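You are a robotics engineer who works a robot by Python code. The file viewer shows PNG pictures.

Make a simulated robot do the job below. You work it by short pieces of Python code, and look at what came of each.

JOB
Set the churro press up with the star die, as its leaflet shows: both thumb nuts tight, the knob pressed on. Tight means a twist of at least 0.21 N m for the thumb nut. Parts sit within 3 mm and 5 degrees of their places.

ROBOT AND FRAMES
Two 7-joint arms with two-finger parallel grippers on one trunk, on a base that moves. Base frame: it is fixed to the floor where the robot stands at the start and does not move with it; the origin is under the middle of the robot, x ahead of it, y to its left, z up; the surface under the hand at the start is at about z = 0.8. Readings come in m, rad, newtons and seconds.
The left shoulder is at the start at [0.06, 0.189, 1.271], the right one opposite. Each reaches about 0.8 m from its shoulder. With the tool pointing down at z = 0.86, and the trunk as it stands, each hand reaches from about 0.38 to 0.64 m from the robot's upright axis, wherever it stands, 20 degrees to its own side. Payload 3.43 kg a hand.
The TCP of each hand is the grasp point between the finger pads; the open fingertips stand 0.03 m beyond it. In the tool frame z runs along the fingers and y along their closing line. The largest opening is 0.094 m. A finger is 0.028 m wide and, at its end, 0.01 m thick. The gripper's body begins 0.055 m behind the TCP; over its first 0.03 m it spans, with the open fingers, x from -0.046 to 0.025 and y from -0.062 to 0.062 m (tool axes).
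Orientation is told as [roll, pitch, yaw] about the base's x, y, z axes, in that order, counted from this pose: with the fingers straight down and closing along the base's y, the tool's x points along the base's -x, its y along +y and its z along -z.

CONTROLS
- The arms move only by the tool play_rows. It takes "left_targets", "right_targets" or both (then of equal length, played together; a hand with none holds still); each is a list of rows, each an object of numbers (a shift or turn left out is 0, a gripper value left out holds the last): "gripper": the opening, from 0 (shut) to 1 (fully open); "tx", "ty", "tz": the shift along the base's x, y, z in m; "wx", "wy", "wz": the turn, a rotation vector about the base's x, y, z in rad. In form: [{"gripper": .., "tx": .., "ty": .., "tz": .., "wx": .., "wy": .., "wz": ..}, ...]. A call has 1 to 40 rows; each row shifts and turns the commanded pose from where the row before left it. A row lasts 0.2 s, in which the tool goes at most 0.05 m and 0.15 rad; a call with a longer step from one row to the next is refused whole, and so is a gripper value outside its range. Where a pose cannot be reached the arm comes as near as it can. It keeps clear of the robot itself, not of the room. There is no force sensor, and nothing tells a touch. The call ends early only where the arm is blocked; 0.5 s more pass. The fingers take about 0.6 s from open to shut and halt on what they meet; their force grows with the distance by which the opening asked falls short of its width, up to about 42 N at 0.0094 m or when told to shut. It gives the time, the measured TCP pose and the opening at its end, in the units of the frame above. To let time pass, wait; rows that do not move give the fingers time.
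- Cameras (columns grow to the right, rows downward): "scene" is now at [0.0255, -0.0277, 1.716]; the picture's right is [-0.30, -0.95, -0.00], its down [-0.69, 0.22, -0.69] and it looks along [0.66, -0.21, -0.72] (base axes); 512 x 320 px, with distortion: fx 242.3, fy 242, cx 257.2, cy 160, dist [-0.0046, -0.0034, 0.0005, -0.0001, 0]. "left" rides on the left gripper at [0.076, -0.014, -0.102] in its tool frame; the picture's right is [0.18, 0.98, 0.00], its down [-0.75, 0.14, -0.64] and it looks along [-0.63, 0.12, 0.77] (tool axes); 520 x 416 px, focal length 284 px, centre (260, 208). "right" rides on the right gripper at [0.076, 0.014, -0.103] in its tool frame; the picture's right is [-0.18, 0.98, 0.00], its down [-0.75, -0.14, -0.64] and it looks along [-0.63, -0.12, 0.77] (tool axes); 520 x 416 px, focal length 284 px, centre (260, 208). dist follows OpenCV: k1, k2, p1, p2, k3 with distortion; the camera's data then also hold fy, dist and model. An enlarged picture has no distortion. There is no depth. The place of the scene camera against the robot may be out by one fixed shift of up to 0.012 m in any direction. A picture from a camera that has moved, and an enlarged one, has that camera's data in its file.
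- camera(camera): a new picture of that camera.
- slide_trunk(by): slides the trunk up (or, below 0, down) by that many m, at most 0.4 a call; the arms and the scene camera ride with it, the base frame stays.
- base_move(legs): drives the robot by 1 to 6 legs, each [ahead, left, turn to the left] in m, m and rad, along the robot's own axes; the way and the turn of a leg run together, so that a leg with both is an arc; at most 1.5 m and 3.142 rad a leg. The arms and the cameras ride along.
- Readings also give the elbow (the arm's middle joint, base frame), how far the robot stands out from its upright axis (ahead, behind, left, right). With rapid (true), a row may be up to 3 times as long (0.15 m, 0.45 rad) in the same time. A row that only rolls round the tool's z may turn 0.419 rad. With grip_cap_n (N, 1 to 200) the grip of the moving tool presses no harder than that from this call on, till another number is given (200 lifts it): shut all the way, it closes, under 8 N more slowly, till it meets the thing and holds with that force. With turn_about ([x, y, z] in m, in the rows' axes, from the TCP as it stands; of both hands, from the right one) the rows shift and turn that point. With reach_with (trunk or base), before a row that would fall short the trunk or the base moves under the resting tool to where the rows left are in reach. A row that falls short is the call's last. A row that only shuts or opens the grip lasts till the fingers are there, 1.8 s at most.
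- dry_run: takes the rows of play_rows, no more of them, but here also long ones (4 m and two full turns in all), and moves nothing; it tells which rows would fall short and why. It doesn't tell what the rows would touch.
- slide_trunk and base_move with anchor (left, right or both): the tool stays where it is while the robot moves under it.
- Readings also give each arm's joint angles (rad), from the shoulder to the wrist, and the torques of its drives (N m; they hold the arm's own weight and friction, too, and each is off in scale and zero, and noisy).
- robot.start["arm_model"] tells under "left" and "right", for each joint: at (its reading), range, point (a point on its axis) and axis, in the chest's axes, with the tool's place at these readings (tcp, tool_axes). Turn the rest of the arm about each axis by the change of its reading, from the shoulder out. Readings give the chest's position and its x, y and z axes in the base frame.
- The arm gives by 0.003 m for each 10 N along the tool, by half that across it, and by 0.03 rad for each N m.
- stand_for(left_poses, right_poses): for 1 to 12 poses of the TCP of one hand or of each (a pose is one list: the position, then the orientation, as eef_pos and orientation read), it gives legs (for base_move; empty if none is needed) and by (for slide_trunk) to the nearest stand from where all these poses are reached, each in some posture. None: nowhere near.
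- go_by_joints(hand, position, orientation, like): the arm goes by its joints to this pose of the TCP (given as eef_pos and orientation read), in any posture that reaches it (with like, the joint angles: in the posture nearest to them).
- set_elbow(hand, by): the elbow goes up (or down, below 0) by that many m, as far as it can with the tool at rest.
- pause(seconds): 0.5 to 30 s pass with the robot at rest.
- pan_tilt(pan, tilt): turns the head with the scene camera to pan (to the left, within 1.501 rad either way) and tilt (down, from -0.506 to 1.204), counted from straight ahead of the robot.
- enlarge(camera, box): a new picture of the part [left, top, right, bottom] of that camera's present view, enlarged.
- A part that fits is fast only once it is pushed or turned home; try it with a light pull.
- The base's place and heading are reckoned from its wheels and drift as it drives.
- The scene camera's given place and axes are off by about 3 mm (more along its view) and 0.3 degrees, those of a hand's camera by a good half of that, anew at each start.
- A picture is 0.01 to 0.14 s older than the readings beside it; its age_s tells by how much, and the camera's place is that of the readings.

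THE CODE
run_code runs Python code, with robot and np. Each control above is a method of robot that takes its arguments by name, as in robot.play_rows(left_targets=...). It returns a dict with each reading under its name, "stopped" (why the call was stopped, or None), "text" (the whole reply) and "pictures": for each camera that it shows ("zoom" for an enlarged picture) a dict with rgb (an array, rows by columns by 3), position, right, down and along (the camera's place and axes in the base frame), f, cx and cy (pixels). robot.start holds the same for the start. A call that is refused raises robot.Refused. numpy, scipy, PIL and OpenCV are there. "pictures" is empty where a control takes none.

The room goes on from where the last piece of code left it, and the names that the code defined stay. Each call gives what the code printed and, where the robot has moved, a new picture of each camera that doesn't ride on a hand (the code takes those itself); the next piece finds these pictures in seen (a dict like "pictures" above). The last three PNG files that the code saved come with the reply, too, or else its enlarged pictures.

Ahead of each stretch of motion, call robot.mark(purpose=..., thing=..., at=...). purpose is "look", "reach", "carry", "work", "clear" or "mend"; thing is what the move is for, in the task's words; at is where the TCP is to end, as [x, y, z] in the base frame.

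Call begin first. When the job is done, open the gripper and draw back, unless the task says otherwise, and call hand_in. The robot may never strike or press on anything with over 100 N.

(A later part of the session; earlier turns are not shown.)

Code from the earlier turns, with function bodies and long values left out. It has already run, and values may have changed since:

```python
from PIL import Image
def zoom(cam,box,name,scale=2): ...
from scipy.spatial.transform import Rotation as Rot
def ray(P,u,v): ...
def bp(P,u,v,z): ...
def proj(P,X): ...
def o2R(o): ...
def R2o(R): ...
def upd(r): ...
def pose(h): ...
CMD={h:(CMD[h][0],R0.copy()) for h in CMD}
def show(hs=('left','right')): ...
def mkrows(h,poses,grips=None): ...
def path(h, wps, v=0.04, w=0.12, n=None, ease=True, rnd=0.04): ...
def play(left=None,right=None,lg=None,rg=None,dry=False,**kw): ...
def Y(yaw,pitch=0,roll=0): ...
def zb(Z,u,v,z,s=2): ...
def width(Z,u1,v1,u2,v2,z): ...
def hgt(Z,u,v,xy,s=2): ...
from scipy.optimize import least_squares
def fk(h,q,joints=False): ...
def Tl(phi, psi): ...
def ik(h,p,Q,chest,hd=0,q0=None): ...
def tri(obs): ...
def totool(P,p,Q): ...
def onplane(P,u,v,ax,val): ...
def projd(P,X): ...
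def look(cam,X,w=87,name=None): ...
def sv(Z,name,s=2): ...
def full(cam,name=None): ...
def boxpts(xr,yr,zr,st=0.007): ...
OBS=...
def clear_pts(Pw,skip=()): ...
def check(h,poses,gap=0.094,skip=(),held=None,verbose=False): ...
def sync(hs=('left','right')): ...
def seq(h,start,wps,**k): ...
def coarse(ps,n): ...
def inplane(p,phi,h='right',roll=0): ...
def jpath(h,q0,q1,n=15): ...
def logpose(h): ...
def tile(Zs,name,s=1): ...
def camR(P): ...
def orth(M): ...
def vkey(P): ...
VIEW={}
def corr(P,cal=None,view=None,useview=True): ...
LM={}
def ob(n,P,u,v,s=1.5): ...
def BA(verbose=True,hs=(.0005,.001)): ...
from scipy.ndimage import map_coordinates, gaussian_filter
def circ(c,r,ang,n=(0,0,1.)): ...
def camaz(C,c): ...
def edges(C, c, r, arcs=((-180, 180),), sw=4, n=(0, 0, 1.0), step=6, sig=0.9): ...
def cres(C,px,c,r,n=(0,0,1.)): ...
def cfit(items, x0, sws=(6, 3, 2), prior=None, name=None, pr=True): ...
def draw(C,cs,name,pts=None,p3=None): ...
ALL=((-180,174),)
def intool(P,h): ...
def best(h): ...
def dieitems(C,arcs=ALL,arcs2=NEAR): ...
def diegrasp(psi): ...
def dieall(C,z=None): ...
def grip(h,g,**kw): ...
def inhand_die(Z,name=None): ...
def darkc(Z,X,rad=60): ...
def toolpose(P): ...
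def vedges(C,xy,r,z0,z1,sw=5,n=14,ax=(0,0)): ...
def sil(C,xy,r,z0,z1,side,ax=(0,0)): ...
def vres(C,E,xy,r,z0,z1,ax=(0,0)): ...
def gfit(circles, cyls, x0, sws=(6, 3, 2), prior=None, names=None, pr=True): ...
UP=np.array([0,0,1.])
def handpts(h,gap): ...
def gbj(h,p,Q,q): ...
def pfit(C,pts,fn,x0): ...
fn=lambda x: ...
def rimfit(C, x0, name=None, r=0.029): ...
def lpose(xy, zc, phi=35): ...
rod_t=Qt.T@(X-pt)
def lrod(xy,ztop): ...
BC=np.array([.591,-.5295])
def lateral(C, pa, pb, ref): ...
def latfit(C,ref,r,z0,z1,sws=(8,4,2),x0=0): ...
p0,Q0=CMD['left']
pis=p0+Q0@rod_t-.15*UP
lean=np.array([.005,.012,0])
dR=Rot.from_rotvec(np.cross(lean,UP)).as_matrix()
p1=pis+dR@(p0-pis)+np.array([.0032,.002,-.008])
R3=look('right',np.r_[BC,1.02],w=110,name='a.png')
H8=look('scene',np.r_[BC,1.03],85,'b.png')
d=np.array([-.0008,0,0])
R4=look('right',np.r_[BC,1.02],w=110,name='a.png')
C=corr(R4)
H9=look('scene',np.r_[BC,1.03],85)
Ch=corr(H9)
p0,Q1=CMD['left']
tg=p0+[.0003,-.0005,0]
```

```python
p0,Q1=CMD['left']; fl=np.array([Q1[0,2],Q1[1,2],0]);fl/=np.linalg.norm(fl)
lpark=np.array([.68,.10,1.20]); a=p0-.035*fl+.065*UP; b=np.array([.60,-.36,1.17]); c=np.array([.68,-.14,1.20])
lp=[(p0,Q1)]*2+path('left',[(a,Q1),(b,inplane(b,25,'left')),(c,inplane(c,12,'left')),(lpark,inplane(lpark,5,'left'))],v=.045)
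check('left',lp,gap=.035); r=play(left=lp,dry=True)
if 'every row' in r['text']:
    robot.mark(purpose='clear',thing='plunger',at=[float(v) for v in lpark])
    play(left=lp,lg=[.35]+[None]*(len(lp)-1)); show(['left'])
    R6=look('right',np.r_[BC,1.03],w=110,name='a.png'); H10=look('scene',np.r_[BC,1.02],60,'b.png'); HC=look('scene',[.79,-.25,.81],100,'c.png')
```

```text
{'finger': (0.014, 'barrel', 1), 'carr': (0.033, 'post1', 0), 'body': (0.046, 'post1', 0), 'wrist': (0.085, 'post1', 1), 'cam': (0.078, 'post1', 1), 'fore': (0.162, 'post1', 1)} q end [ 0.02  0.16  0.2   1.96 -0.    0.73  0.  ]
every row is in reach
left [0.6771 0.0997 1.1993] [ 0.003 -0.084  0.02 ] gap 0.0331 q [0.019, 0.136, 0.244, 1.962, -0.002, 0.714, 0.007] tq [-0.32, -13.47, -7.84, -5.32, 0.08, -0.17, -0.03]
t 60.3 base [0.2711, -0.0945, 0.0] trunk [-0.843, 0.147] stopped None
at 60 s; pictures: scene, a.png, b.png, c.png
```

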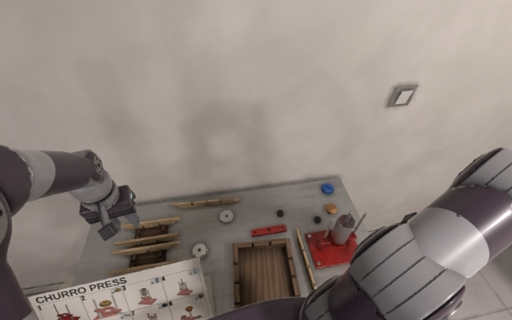

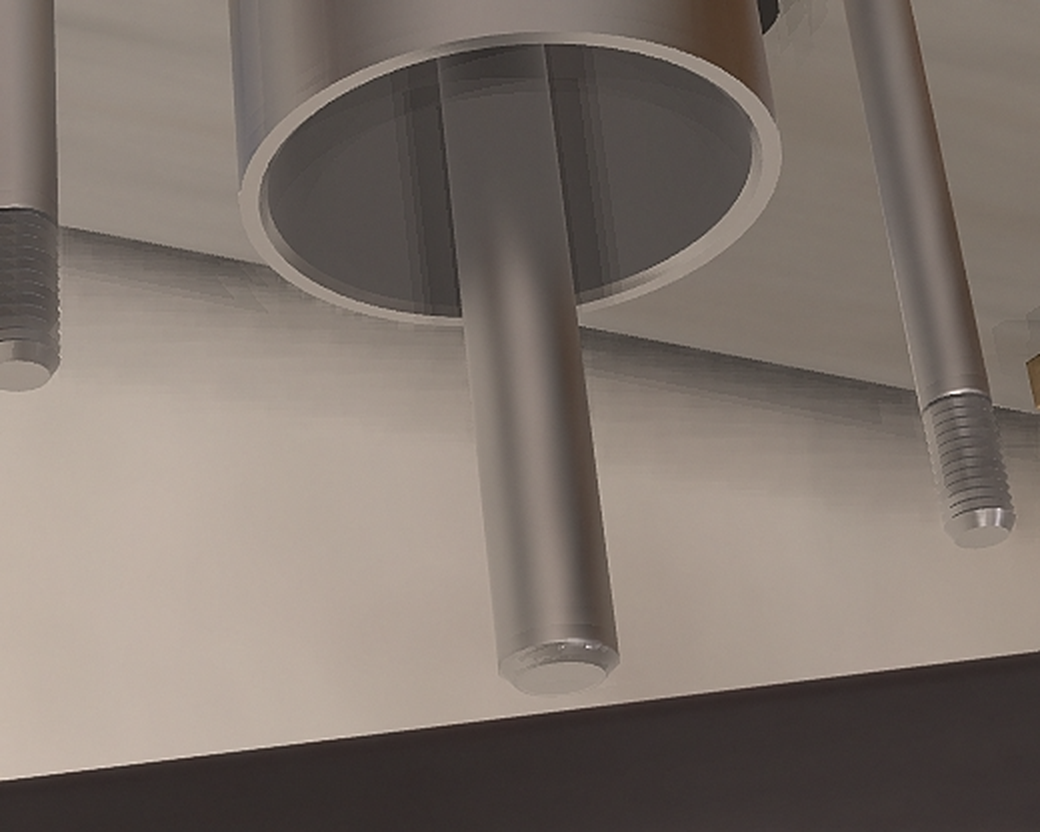

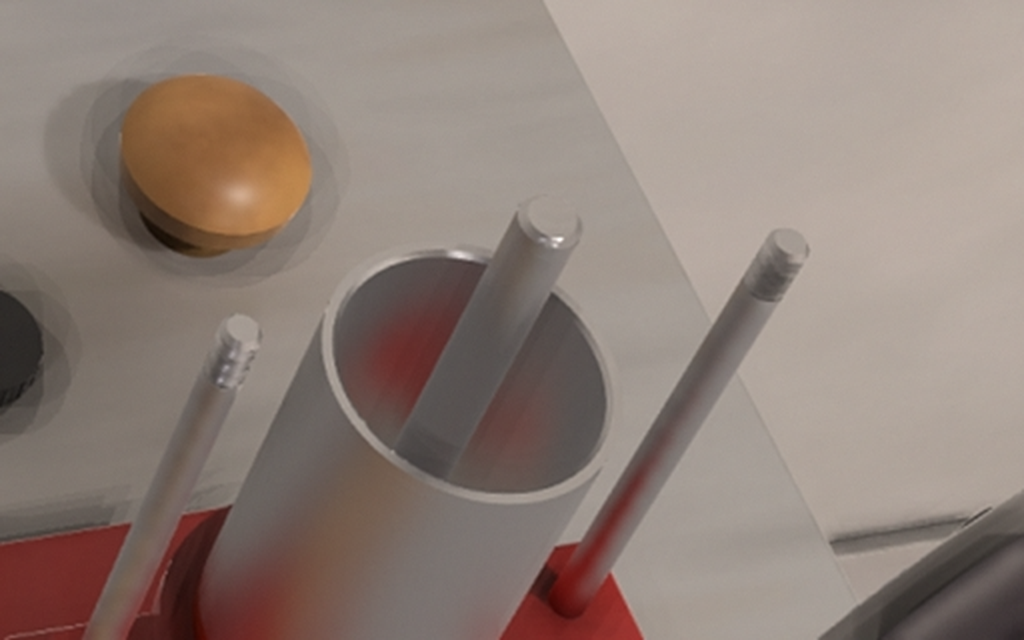

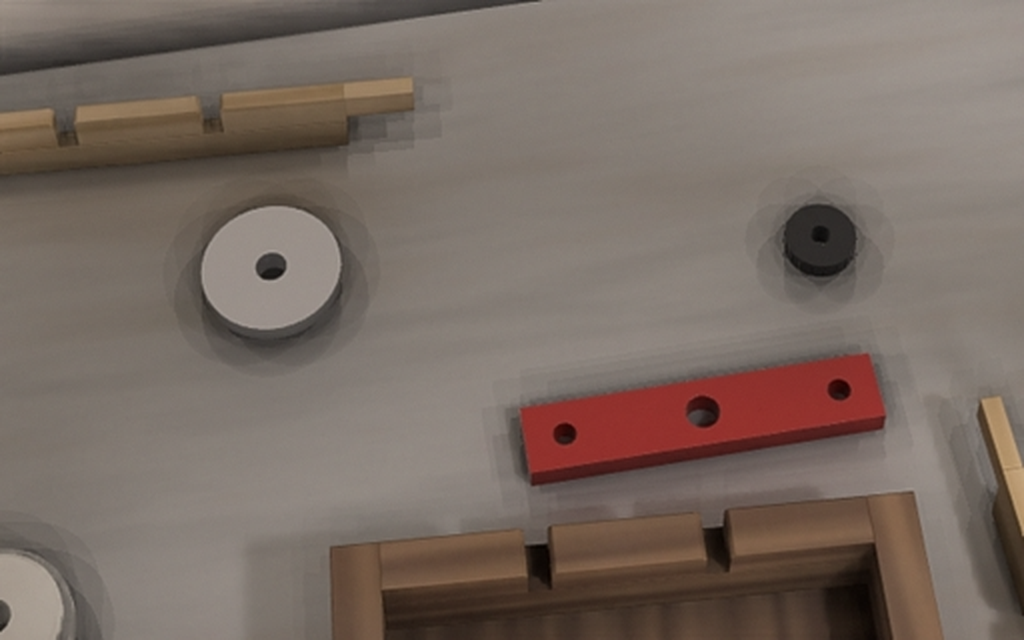

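```python
ob('post1',R6,986,537);ob('post2',R6,24,375);ob('rod',R6,562,679)
ob('post1',H10,241,328,2);ob('post2',H10,787,243,2);ob('rod',H10,550,217,2)
ob('brC',HC,703,411);ob('brR',HC,839,389)
R6b=look('right',LM['boltFL']); R6c=look('right',LM['boltBR']); R6d=look('right',LM['brR']); tile([R6b,R6c,R6d],'a.png')
C=corr(R6); b1=pfit(C,[(560,32),(400,60),(270,135),(240,205),(700,56),(782,150),(740,232),(300,292)],lambda x:(x[:3],.029),np.r_[BC,1.0035]); b1=cfit([(C,lambda x:(x[:3],.029),((-150,150),))],b1,sws=(2,2)); ob('mouth',R6,*(proj(C,b1)*2))
Ch=corr(H10); b2=pfit(Ch,[(322,340),(360,430),(430,482),(520,502),(590,475),(617,400),(440,247),(350,275)],lambda x:([x[0],x[1],1.0035],.029),BC); ob('mouth',H10,*(proj(Ch,np.r_[b2,1.0035])*2),2)
BA(hs=(.0009,.001))
```

```text
fit [ 0.5922 -0.5291  1.0027] n [51] med [0.07]
scene [ 0.  -4.9 -7.9 -2.4  0.7 -1.7] +- [2.9 2.3 2.8 2.  2.4 2.7]
right [ 0.   0.4  0.6 -3.  -1.4 -2. ] +- [1.  1.3 1.  1.9 1.9 2.1]
left [ 0.  0. -0.  0.  0. -0.] +- [1.5 1.5 1.5 3.  3.  3. ]
 view right [ 0.3501 -0.5773  1.2719] [ 0.5  0.4 -0.6  0.1 -0.2  0.2]
 view right [ 0.3691 -0.6329  1.1556] [-0.4 -0.   0.1 -0.1  0.1  0.2]
 view right [ 0.4571 -0.4976  1.1121] [ 0.2 -0.6  0.6  0.  -0.2 -0.3]
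 view right [ 0.6806 -0.3255  1.0737] [-0.1 -0.3  0.4 -0.3 -0.1 -0.1]
 view right [ 0.72   -0.3372  0.9658] [-0.9  0.2 -0.2  0.1  0.1 -0.4]
 view right [ 0.7532 -0.4004  0.8626] [ 0.6  0.3 -0.4  0.1  0.   0.2]
 view scene [ 0.0245 -0.0266  1.7161] [ 1.2  0.6  0.  -0.  -0.  -0. ]
 view scene [ 0.2943 -0.1222  1.7206] [-0.1  0.1 -0.1  0.1  0.  -0. ]
 view scene [ 0.295  -0.1217  1.716 ] [ 0.1 -0.1  0.1 -0.1 -0.   0. ]
blue [ 0.8459 -0.6415  0.821 ] [0.9 1.2 1.6]
boltBR [ 0.6343 -0.6155  0.8128] [1.4 1.3 2.8]
boltFL [ 0.5468 -0.4419  0.8133] [1.1 1.2 2.1]
boltFR [ 0.5247 -0.6004  0.8145] [1.3 1.2 2.6]
brC [ 0.7303 -0.3093  0.8111] [1.4 1.4 2. ]
brR [ 0.7228 -0.3649  0.8112] [1.3 1.3 2. ]
corner [ 0.8946 -0.7389  0.7985] [1.7 2.9 2.3]
mouth [ 0.5911 -0.5288  1.0031] [1.  1.  1.5]
nut2 [ 0.7147 -0.5232  0.8125] [1.  1.2 1.7]
post1 [ 0.5982 -0.4731  1.0358] [0.9 1.  1.4]
post2 [ 0.5832 -0.5839  1.0357] [0.9 0.9 1.4]
rod [ 0.5917 -0.529   1.0589] [1.  1.  1.4]
star [ 0.8137 -0.5202  0.821 ] [1.1 1.4 1.7]
rms 0.27 []
at 60 s; pictures: a.png
```

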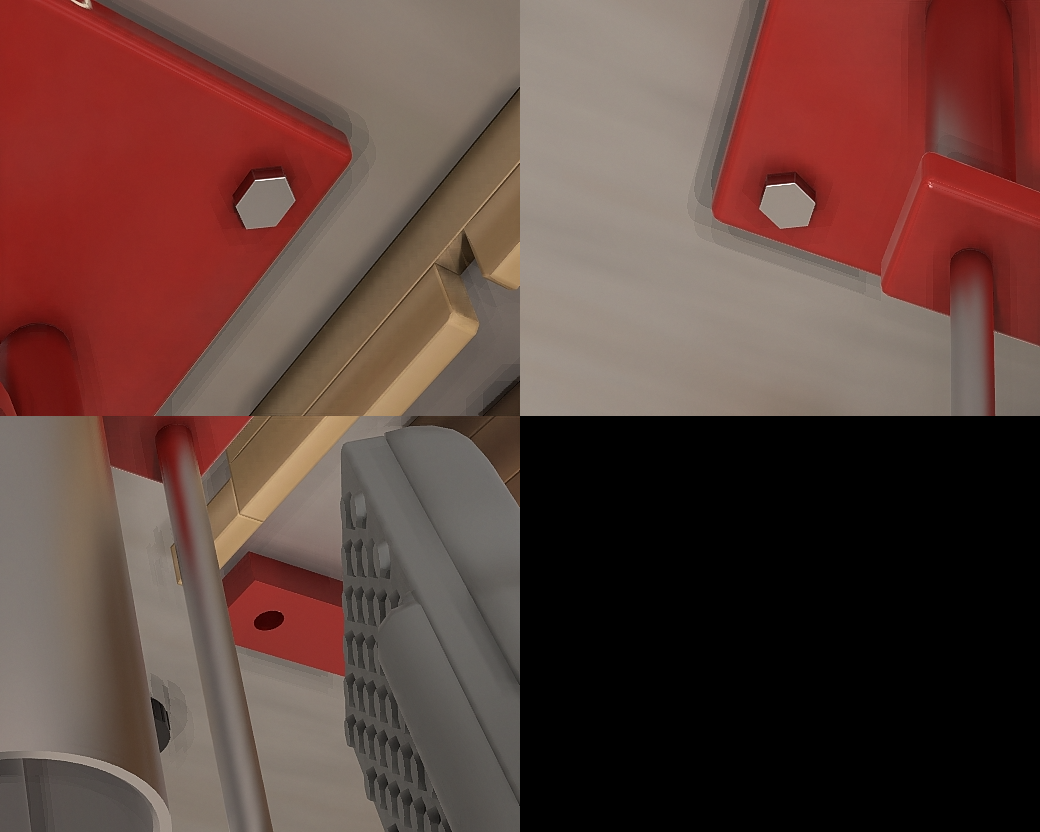

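```python
ob('boltFL',R6b,531,408);ob('boltBR',R6c,534,411);ob('brR',R6d,538,409); BA(False,hs=(.0009,.001)); print({k:LM[k].round(4) for k in('post1','post2','rod','mouth','brC','brR')})
OBS.update(rod=(LM['rod'][0],LM['rod'][1],.006,1.059))
Cc=corr(HC); cap0=zb(Cc,270,266,.814); print(cap0,'nut1',zb(Cc,820,234,.812),'brL',zb(Cc,565,433,.8112))
Qc=Tl(0,15); pre=np.r_[cap0[:2],.905]-[.006,0,0]
ps=path('right',[([.52,-.52,1.125],Tl(12,28)),([.62,-.40,1.11],Tl(6,22)),([.79,-.21,1.0],Tl(3,17)),(pre,Qc)],v=.045)
print(len(ps)); check('right',ps,gap=.08); r=play(right=ps+[(np.r_[cap0[:2],.836],Qc)],dry=True)
if 'every row' in r['text']:
    robot.mark(purpose='reach',thing='barrel cap',at=[float(cap0[0]),float(cap0[1]),.837])
    play(right=ps,rg=[.85]+[None]*(len(ps)-1)); show(['right']); logpose('right')
    K1=look('right',cap0,w=150,name='a.png'); full('right','b.png')
```

```text
{'post1': array([ 0.5983, -0.4728,  1.0357]), 'post2': array([ 0.5835, -0.5836,  1.0355]), 'rod': array([ 0.5919, -0.5287,  1.0588]), 'mouth': array([ 0.5913, -0.5285,  1.0029]), 'brC': array([ 0.7303, -0.3091,  0.8113]), 'brR': array([ 0.7228, -0.3647,  0.8113])}
[ 0.84447748 -0.15797328  0.814     ] nut1 [ 0.79120649 -0.38286268  0.812     ] brL [ 0.73757479 -0.25371911  0.8112    ]
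17
{'finger': (0.032, 'rod', 4), 'carr': (0.092, 'rod', 5), 'body': (0.079, 'wall', 16), 'wrist': (0.081, 'wall', 16), 'cam': (0.133, 'leaf', 13), 'fore': (0.098, 'wall', 16)} q end [-0.24  1.31  0.27  0.79  0.    0.77  0.11]
every row is in reach
right [ 0.8379 -0.1569  0.9042] [-0.002  0.002  0.134] gap 0.0797 q [-0.244, 1.295, 0.286, 0.801, -0.002, 0.757, 0.11] tq [0.27, -18.33, -9.91, -4.69, -0.04, 0.01, -0.06]
t 64.3 base [0.2711, -0.0945, 0.0] trunk [-0.848, 0.142] stopped None
cam in tool [ 0.0772  0.014  -0.101 ] [-0.6318 -0.118   0.7662] [-0.1851  0.9828 -0.0011] | read-cmd [-0.6  1.1 -0.8] [-2.2  1.7  4.9] | fk-read [-0.1  0.6  1.8]
at 64 s; pictures: scene, a.png, b.png
```

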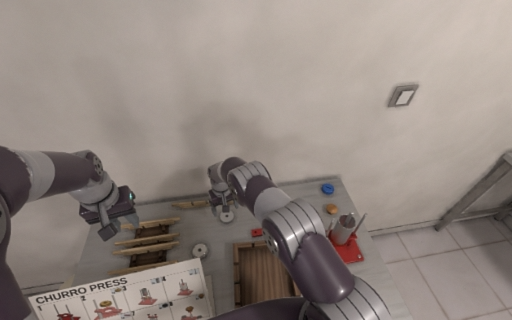

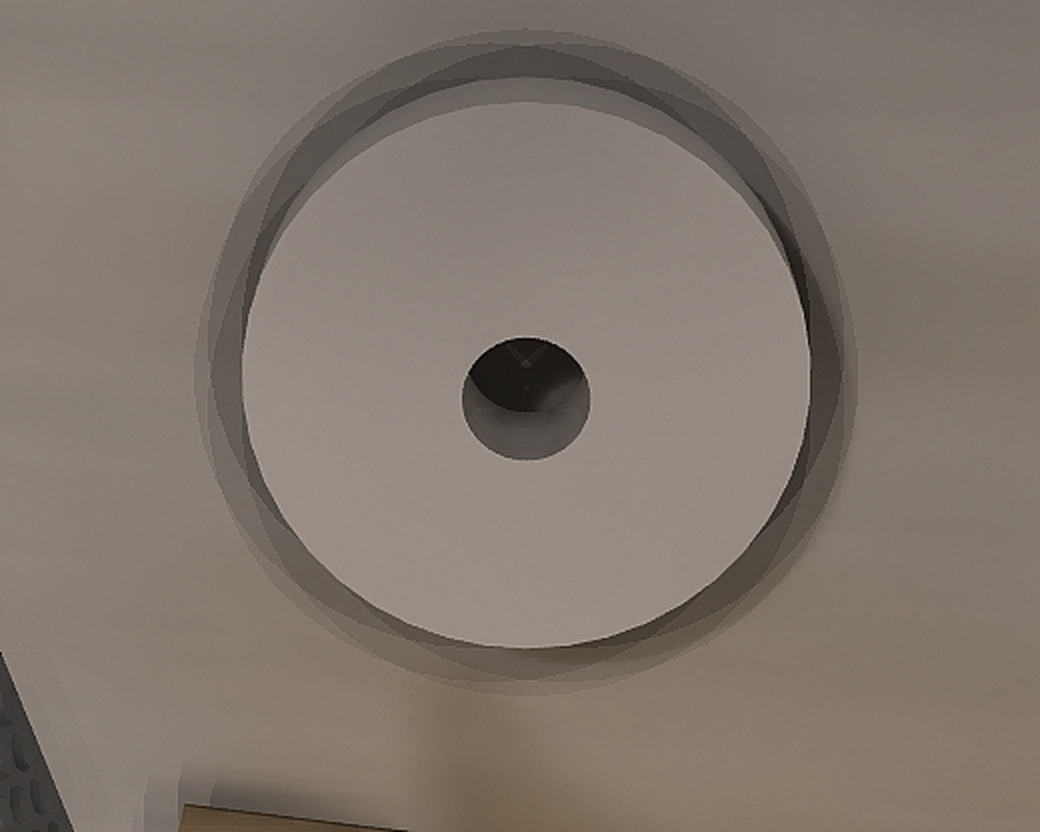

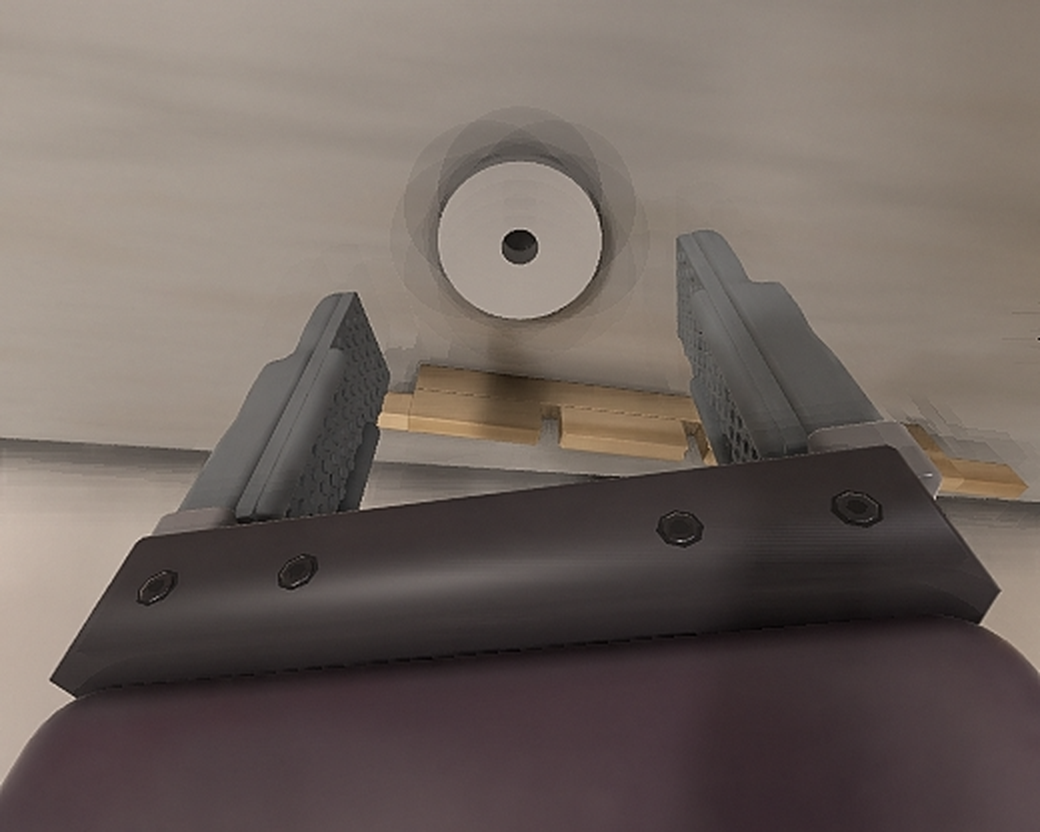

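```python
C=corr(K1)
xc=pfit(C,[(243,375),(811,375),(527,101),(527,649)],lambda x:(x[:3],.029),cap0); xc=cfit([(C,lambda x:(x[:3],.029),ALL)],xc,sws=(2,2))
print('flange bottom',cfit([(C,lambda x:([xc[0],xc[1],x[0]],.029),((-30,30),))],pfit(C,[(527,76)],lambda x:([xc[0],xc[1],x[0]],.029),[.806]),sws=(2,2)))
print('hole',cfit([(C,lambda x:([x[0],x[1],xc[2]],x[2]),ALL)],np.r_[xc[:2],.0066],sws=(3,2)))
print(tri([(Cc,270,266),(C,*(proj(C,xc)*2))]))
```

```text
fit [ 0.8444 -0.158   0.812 ] n [60] med [0.14]
fit [0.8041] n [11] med [0.09]
flange bottom [0.80410639]
fit [ 0.8444 -0.158   0.0066] n [60] med [0.04]
hole [ 0.84441116 -0.15799587  0.00656787]
(array([ 0.841 , -0.1578,  0.8197]), [0.02, 0.02])
at 64 s; pictures: none, as the robot has not moved
```

```python
gc=np.array([.8442,-.158,.8362])
play(right=path('right',[(gc+[0,0,.02],Qc),(gc,Qc)],v=.025)); show(['right']); logpose('right')
K2=look('right',cap0,w=220); C=corr(K2); pt,Qt=toolpose(K2); x=rimfit(C,np.r_[gc[:2],.813],'a.png'); print('top in tool',Qt.T@(x-pt))
```

```text
right [ 0.8435 -0.1569  0.8354] [-0.002  0.002  0.134] gap 0.0797 q [-0.241, 1.634, 0.14, 0.541, -0.002, 0.826, 0.108] tq [-0.5, -18.4, -10.22, -5.67, -0.09, 0.08, 0.03]
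t 65.8 base [0.2711, -0.0945, 0.0] trunk [-0.848, 0.142] stopped None
cam in tool [ 0.0756  0.0136 -0.1031] [-0.6319 -0.1157  0.7663] [-0.1831  0.9831 -0.0024] | read-cmd [-0.7  1.1 -0.8] [-2.2  1.7  4.9] | fk-read [1.  0.5 2.2]
fit [ 0.8446 -0.1583  0.8135] n [57] med [0.09]
top in tool [-0.00020879 -0.00157673  0.02254576]
at 66 s; pictures: scene, a.png
```

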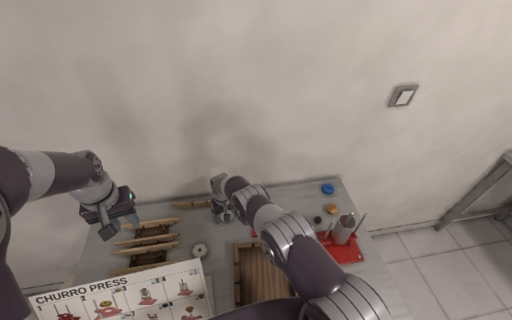

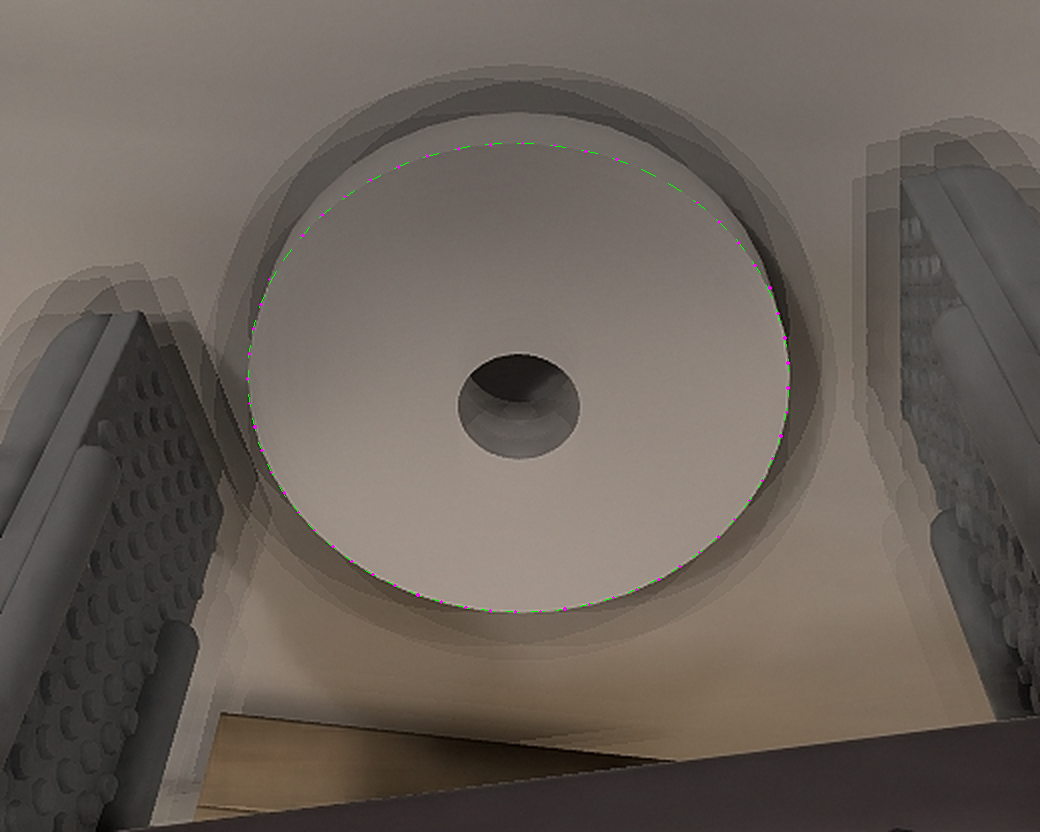

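```python
grip('right',0.0)
K3=look('right',cap0,w=220); C=corr(K3); pt,Qt=toolpose(K3); x=rimfit(C,x); cap_t=Qt.T@(x-pt); print(cap_t)
del OBS['cap']
Qcp=Tl(0,50); RT=LM['rod'].copy(); tc=np.r_[RT[:2],1.078]-Qcp@cap_t
heldc=np.vstack([circ([0,0,z],r,np.linspace(0,6.28,30)) for z,r in((0,.029),(-.008,.029),(-.014,.025),(-.014,.012))])@Qc+cap_t
p0=CMD['right'][0]
ps=path('right',[(p0+[-.004,0,.06],Qc),([.76,-.29,1.05],Tl(0,27)),([.66,-.45,1.12],Tl(0,43)),(tc+.018*UP,Qcp),(tc,Qcp)],v=.042)
print(len(ps)); check('right',ps[1:],gap=.058,held=heldc); r=play(right=ps+[(tc-.068*UP,Qcp)],dry=True)
if 'every row' in r['text']:
    robot.mark(purpose='carry',thing='barrel cap',at=[float(tc[0]),float(tc[1]),1.034])
    play(right=ps); show(['right']); logpose('right')
    K4=dict(full=full('right','a.png'),cap=look('right',RT+.019*UP,w=220),p2=look('right',LM['post2']),p1=look('right',LM['post1']),low=look('right',LM['mouth'],w=160,name='b.png'))
    H11=look('scene',RT-.01*UP,60,'c.png')
```

```text
gap 0.0564 None
fit [ 0.8434 -0.1568  0.8121] n [49] med [0.12]
[-3.67635308e-04  8.33717716e-05  2.21523852e-02]
17
{'finger': (0.026, 'rod', 15), 'carr': (0.08, 'rod', 15), 'body': (0.077, 'wall', 0), 'wrist': (0.079, 'wall', 0), 'cam': (0.131, 'trayB', 0), 'held': (0.008, 'rod', 15), 'fore': (0.095, 'wall', 0)} q end [ 0.76  0.28  0.54  1.75  0.    0.58 -1.5 ]
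every row is in reach
right [ 0.5926 -0.5283  1.0995] [ 0.    -0.001  0.74 ] gap 0.0564 q [0.752, 0.248, 0.579, 1.723, 0.0, 0.592, -1.492] tq [-0.62, -11.53, -9.08, -4.39, -0.09, 0.01, 0.02]
t 72.0 base [0.2711, -0.0945, 0.0] trunk [-0.848, 0.142] stopped None
cam in tool [ 0.0782  0.0153 -0.1035] [-0.63   -0.1172  0.7677] [-1.835e-01  9.830e-01 -6.000e-04] | read-cmd [ 1.   0.8 -0.7] [ 0.7 -0.7  0. ] | fk-read [-1.   0.2  1.8]
at 72 s; pictures: scene, a.png, b.png, c.png
```

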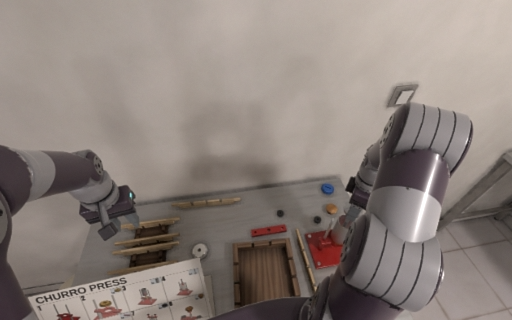

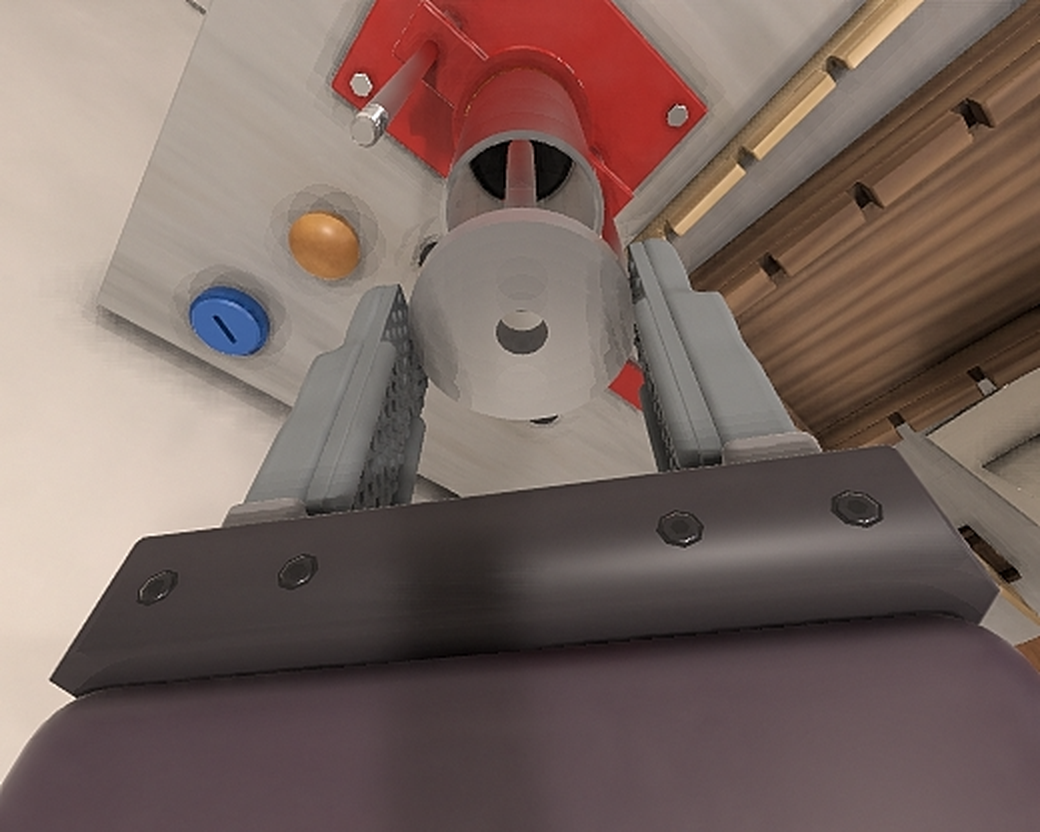

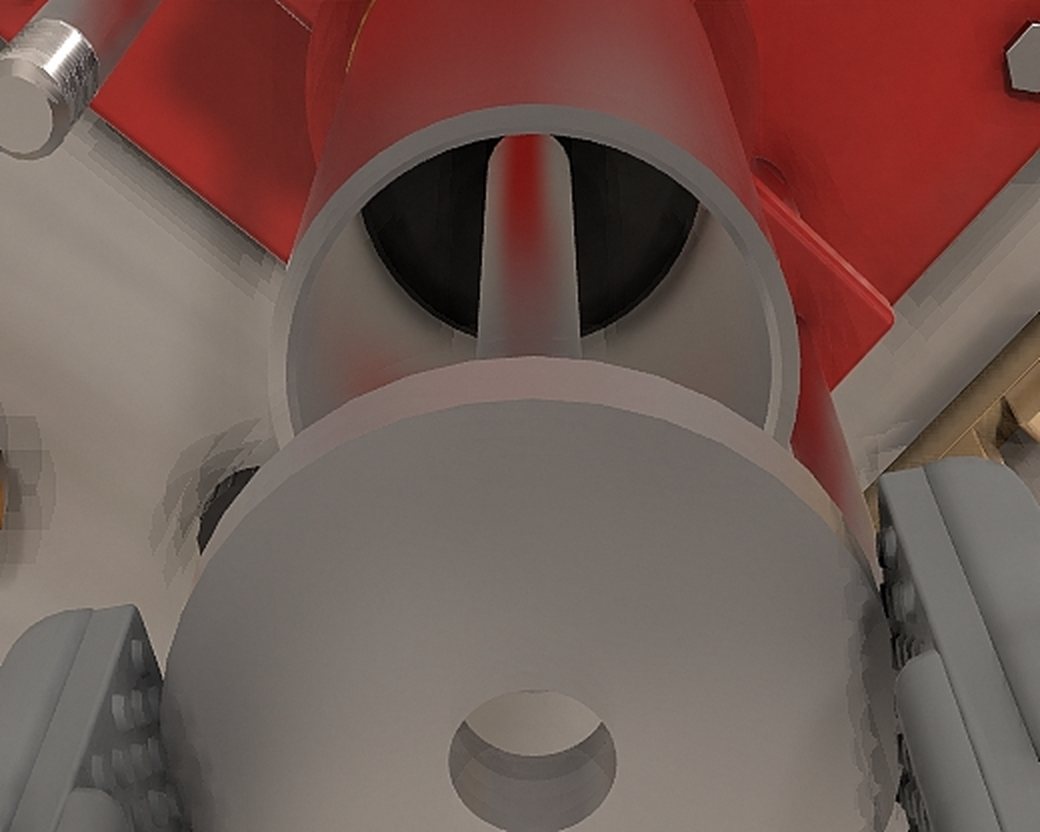

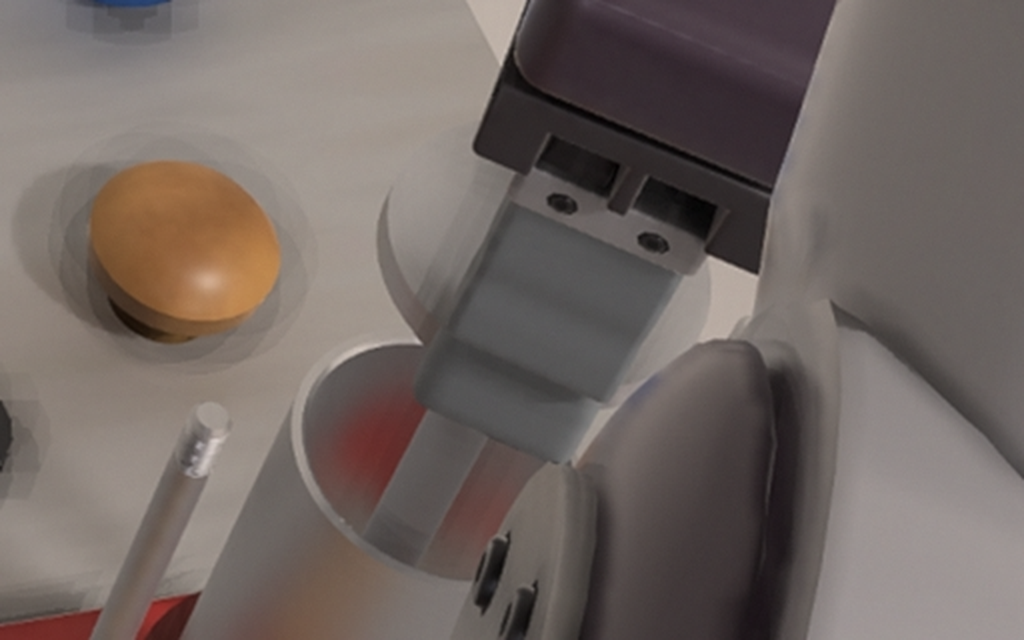

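```python
def cfind(C,c,r,arcs=ALL,rng=.003,st=.0002,name=None,sws=(2,1.5),pr=False):
    # coarse search in x,y at the given height, then an edge fit
    C['_g']=gaussian_filter(C['rgb'].astype(float),(.9,.9,0)); gy,gx=np.gradient(C['_g'],axis=(0,1)); c=np.array(c,float)
    a=np.concatenate([np.radians(np.arange(u,v+.1,5)) for u,v in arcs])+camaz(C,c)
    p=proj(C,circ(c,r,a)); t=proj(C,circ(c,r,a+1e-3))-p; t/=np.linalg.norm(t,axis=1)[:,None]; H,W=gx.shape[:2]; bv=(-1,None)
    for dx in np.arange(-rng,rng+1e-6,st):
        for dy in np.arange(-rng,rng+1e-6,st):
            p=proj(C,circ(c+[dx,dy,0],r,a)); i=np.clip(p[:,1].astype(int),0,H-1); j=np.clip(p[:,0].astype(int),0,W-1)
            v=np.minimum(np.linalg.norm(gx[i,j]*t[:,1:2]-gy[i,j]*t[:,0:1],axis=1),5).mean()
            if v>bv[0]: bv=(v,c+[dx,dy,0])
    x=cfit([(C,lambda x:([x[0],x[1],c[2]],r),arcs)],bv[1][:2],sws=sws,name=name,pr=pr); return np.r_[x,c[2]]
def locate(P0,obs,sp=.001,sr=.001):
    def res(v):
        out=[]
        for P,X,px,s in obs:
            C=corr(P,view=v); out.append((proj(C,X)-px)/s)
        return np.r_[np.concatenate(out),v[:3]/sp,v[3:]/sr]
    s=least_squares(res,np.zeros(6),x_scale=1e-3); VIEW[vkey(P0)]=s.x; print('view',(s.x*1000).round(2),'res',s.fun[:-6].round(1)); return s.x
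def lmobs(cam,specs,names=None):
    obs=[];ims=[]
    for n,r,arcs,w in specs:
        P=look(cam,LM[n],w=w); C=corr(P,useview=False); x=cfind(C,LM[n],r,arcs,name='_t.png'); obs.append((P,LM[n],proj(C,x),.7)); ims.append(np.array(Image.open('_t.png').resize((520,416 if cam!='scene' else 325))))
    if names: tile(ims,names)
    return obs
o=lmobs('right',[('post2',.003,ALL,87),('mouth',.029,((-100,100),),160),('blue',.0235,ALL,87)],'a.png')
locate(K4['cap'],o)
C=corr(K4['cap']); pt,Qt=toolpose(K4['cap']); x=rimfit(C,pt+Qt@cap_t); h=cfind(C,x,.00655,name='b.png'); print('cap',x,'hole',h,'in tool',Qt.T@(x-pt),'hole-rod',(h-RT)*1000,'true-cmd',(pt-CMD['right'][0])*1000)
Ch=corr(H11); print('head: rod',latfit(Ch,RT,.006,1.0,1.025)[0],'cap',lateral(Ch,(378,235),(706,320),RT))
```

```text
view [ 1.88  0.45 -1.33 -0.24 -1.04 -0.22] res [ 0.7 -0.1 -1.6  0.  -0.1  0.3]
fit [ 0.5921 -0.5279  1.077 ] n [52] med [0.2]
cap [ 0.59211272 -0.52790858  1.07704824] hole [ 0.59209891 -0.52795319  1.07704824] in tool [-3.40221354e-04  7.30328025e-05  2.20678268e-02] hole-rod [ 0.2454894   0.79279524 18.2836609 ] true-cmd [ 0.2892492   0.86729156 -1.03612667]
head: rod [-0.46882533  6.10617923] cap (array([-0.57, 28.01]), array([0.807, 0.59 ]))
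at 72 s; pictures: _t.png, a.png, b.png
```

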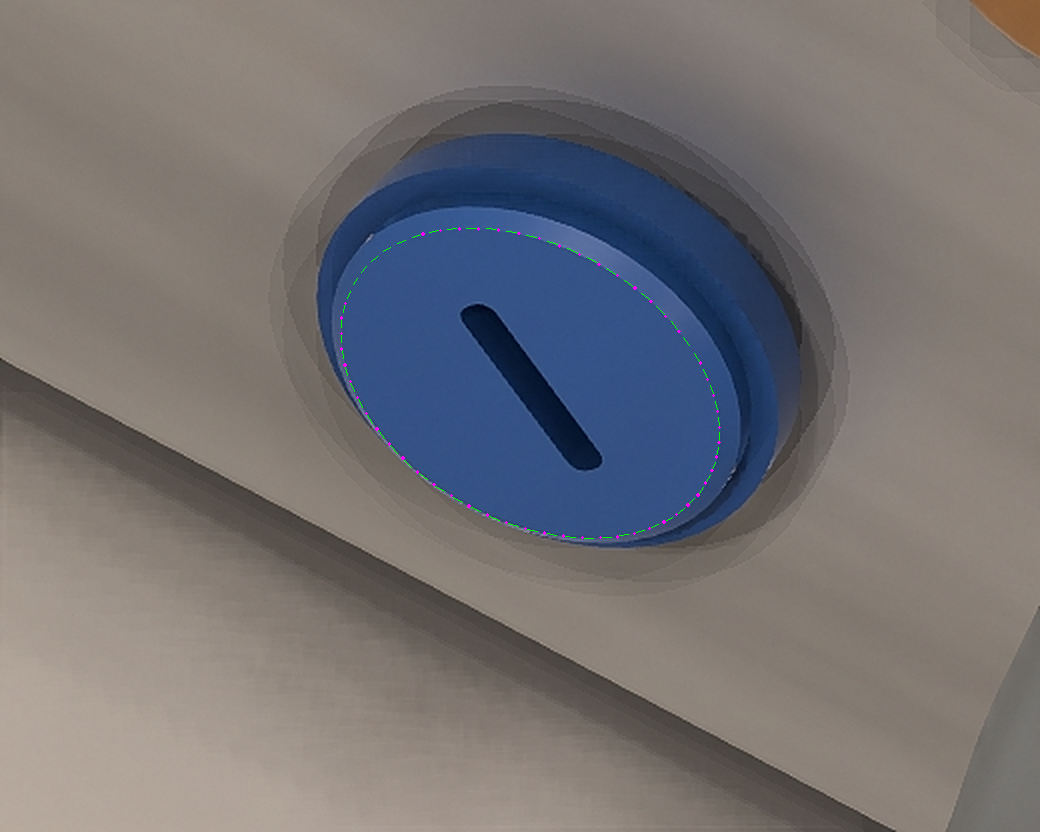

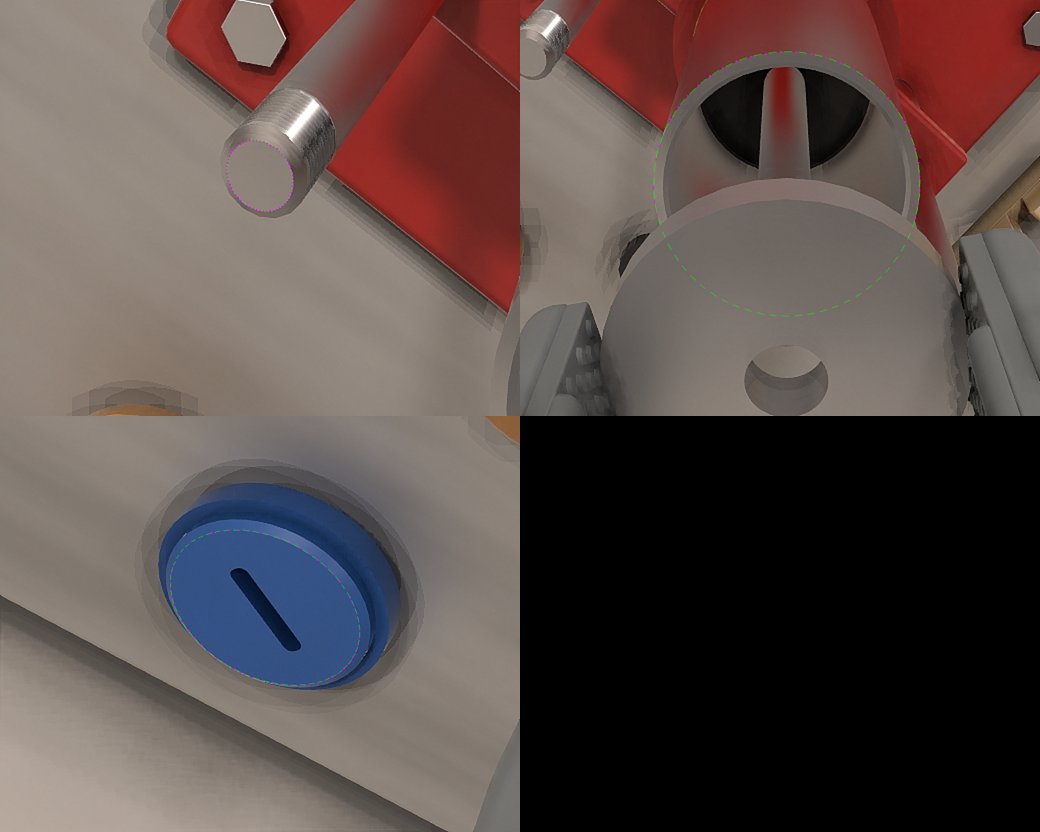

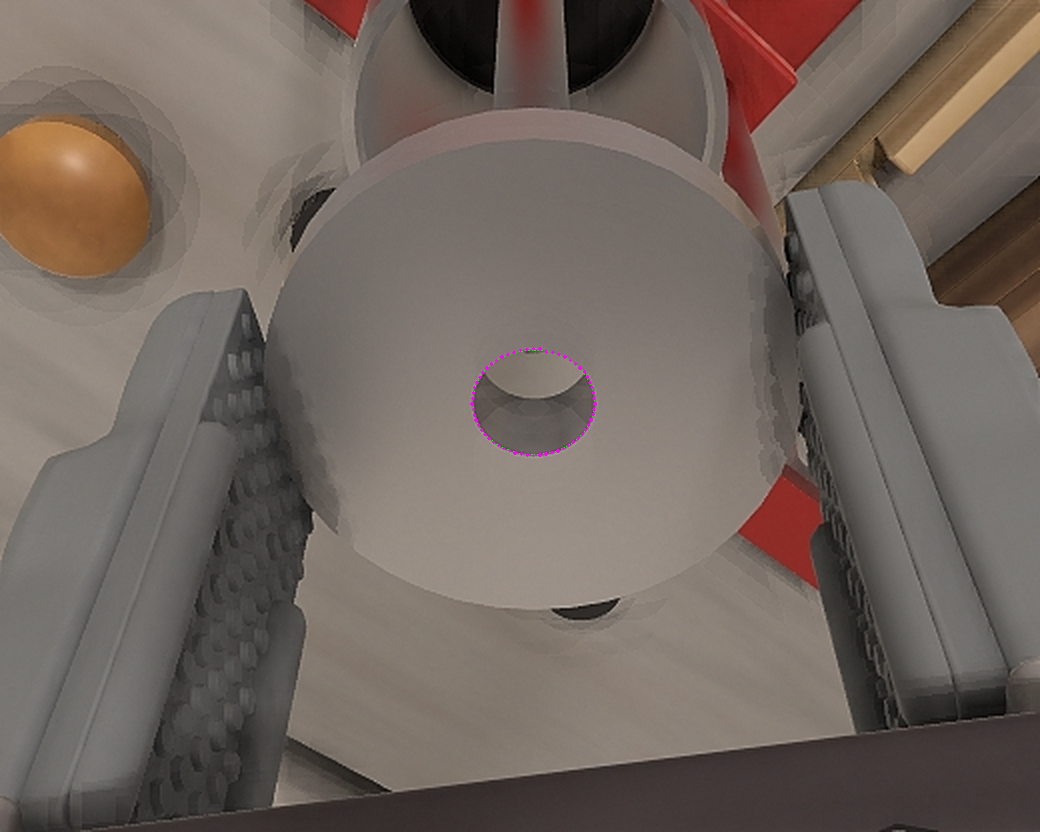

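```python
p0=CMD['right'][0]; d=np.array([-.0004,-.0007,0])
play(right=[(p0+d-z*UP,Qcp) for z in(.002,.005,.009,.014,.019)]); show(['right'])
K5=look('right',RT,w=220,name='a.png'); C=corr(K5); pt,Qt=toolpose(K5); x=rimfit(C,pt+Qt@cap_t); print('in tool',Qt.T@(x-pt))
```

```text
right [ 0.5919 -0.5298  1.0812] [0.001 0.    0.738] gap 0.0564 q [0.754, 0.288, 0.604, 1.709, 0.0, 0.541, -1.494] tq [0.38, -11.37, -9.1, -4.31, -0.13, -0.03, 0.01]
t 73.6 base [0.2711, -0.0945, 0.0] trunk [-0.848, 0.142] stopped None
fit [ 0.5903 -0.5296  1.0585] n [51] med [0.19]
in tool [-3.54726769e-04  6.87464083e-05  2.21114387e-02]
at 74 s; pictures: scene, a.png
```

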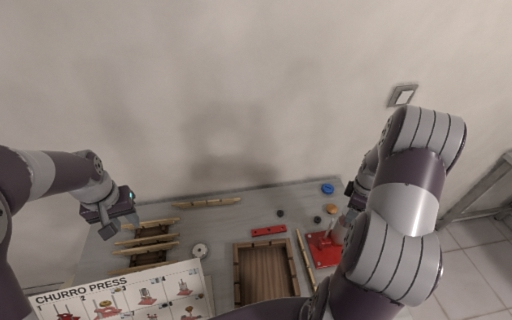

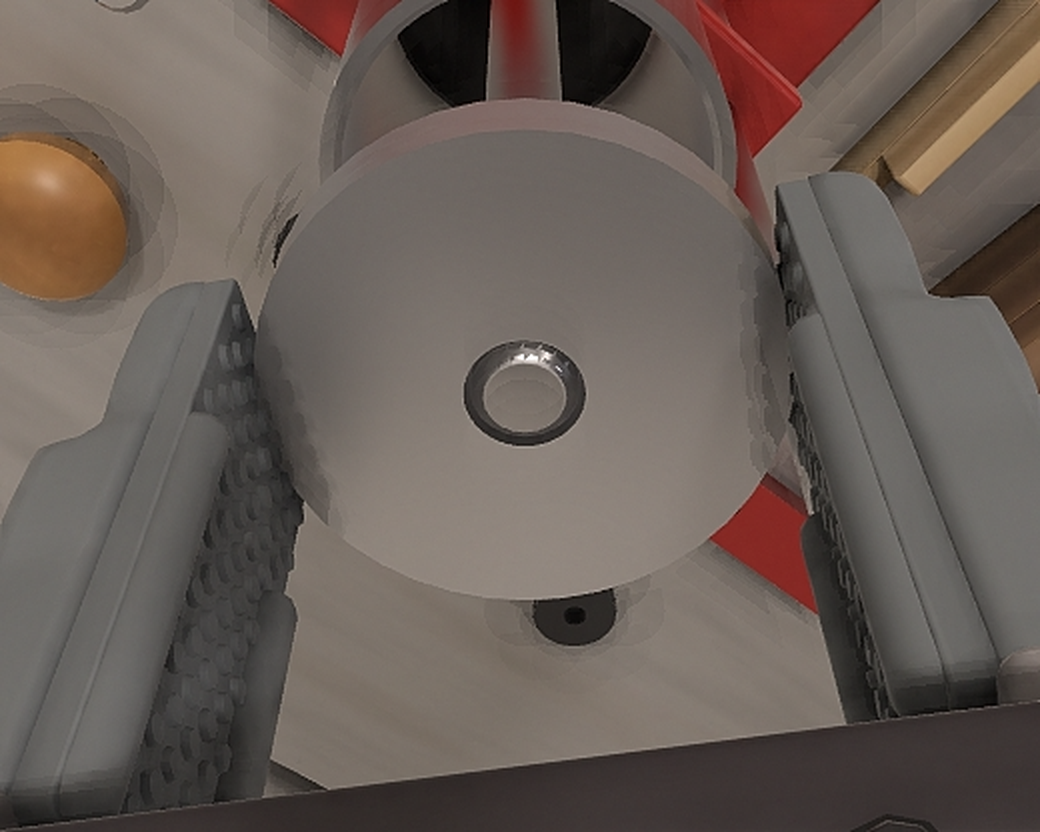

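```python
p0=CMD['right'][0]
play(right=[(p0+[-.0002,0,0]-z*UP,Qcp) for z in(.006,.018,.030,.038,.042,.045,.0468)]); show(['right'])
K6=look('right',LM['mouth']+.008*UP,w=220,name='a.png')
o=lmobs('right',[('post2',.003,ALL,87),('blue',.0235,ALL,87)]); locate(K6,o)
C=corr(K6); pt,Qt=toolpose(K6); x=rimfit(C,pt+Qt@cap_t); print('in tool',Qt.T@(x-pt),'cap-mouth',(x-LM['mouth'])*1000)
H12=look('scene',LM['mouth'],60,'b.png')
```

```text
right [ 0.5909 -0.5307  1.0349] [0.001 0.    0.738] gap 0.0564 q [0.756, 0.387, 0.658, 1.669, 0.003, 0.426, -1.499] tq [0.51, -12.08, -8.53, -3.29, -0.23, 0.11, 0.01]
t 75.4 base [0.2712, -0.0945, 0.0] trunk [-0.848, 0.142] stopped None
view [ 1.66  1.47  0.78  0.19 -0.25  0.19] res [0.  0.1 0.  0. ]
fit [ 0.59   -0.5282  1.013 ] n [47] med [0.24]
in tool [-2.79668921e-04  4.43842849e-05  2.19804702e-02] cap-mouth [-1.29012946  0.29208062 10.07375479]
at 75 s; pictures: scene, a.png, _t.png, b.png
```

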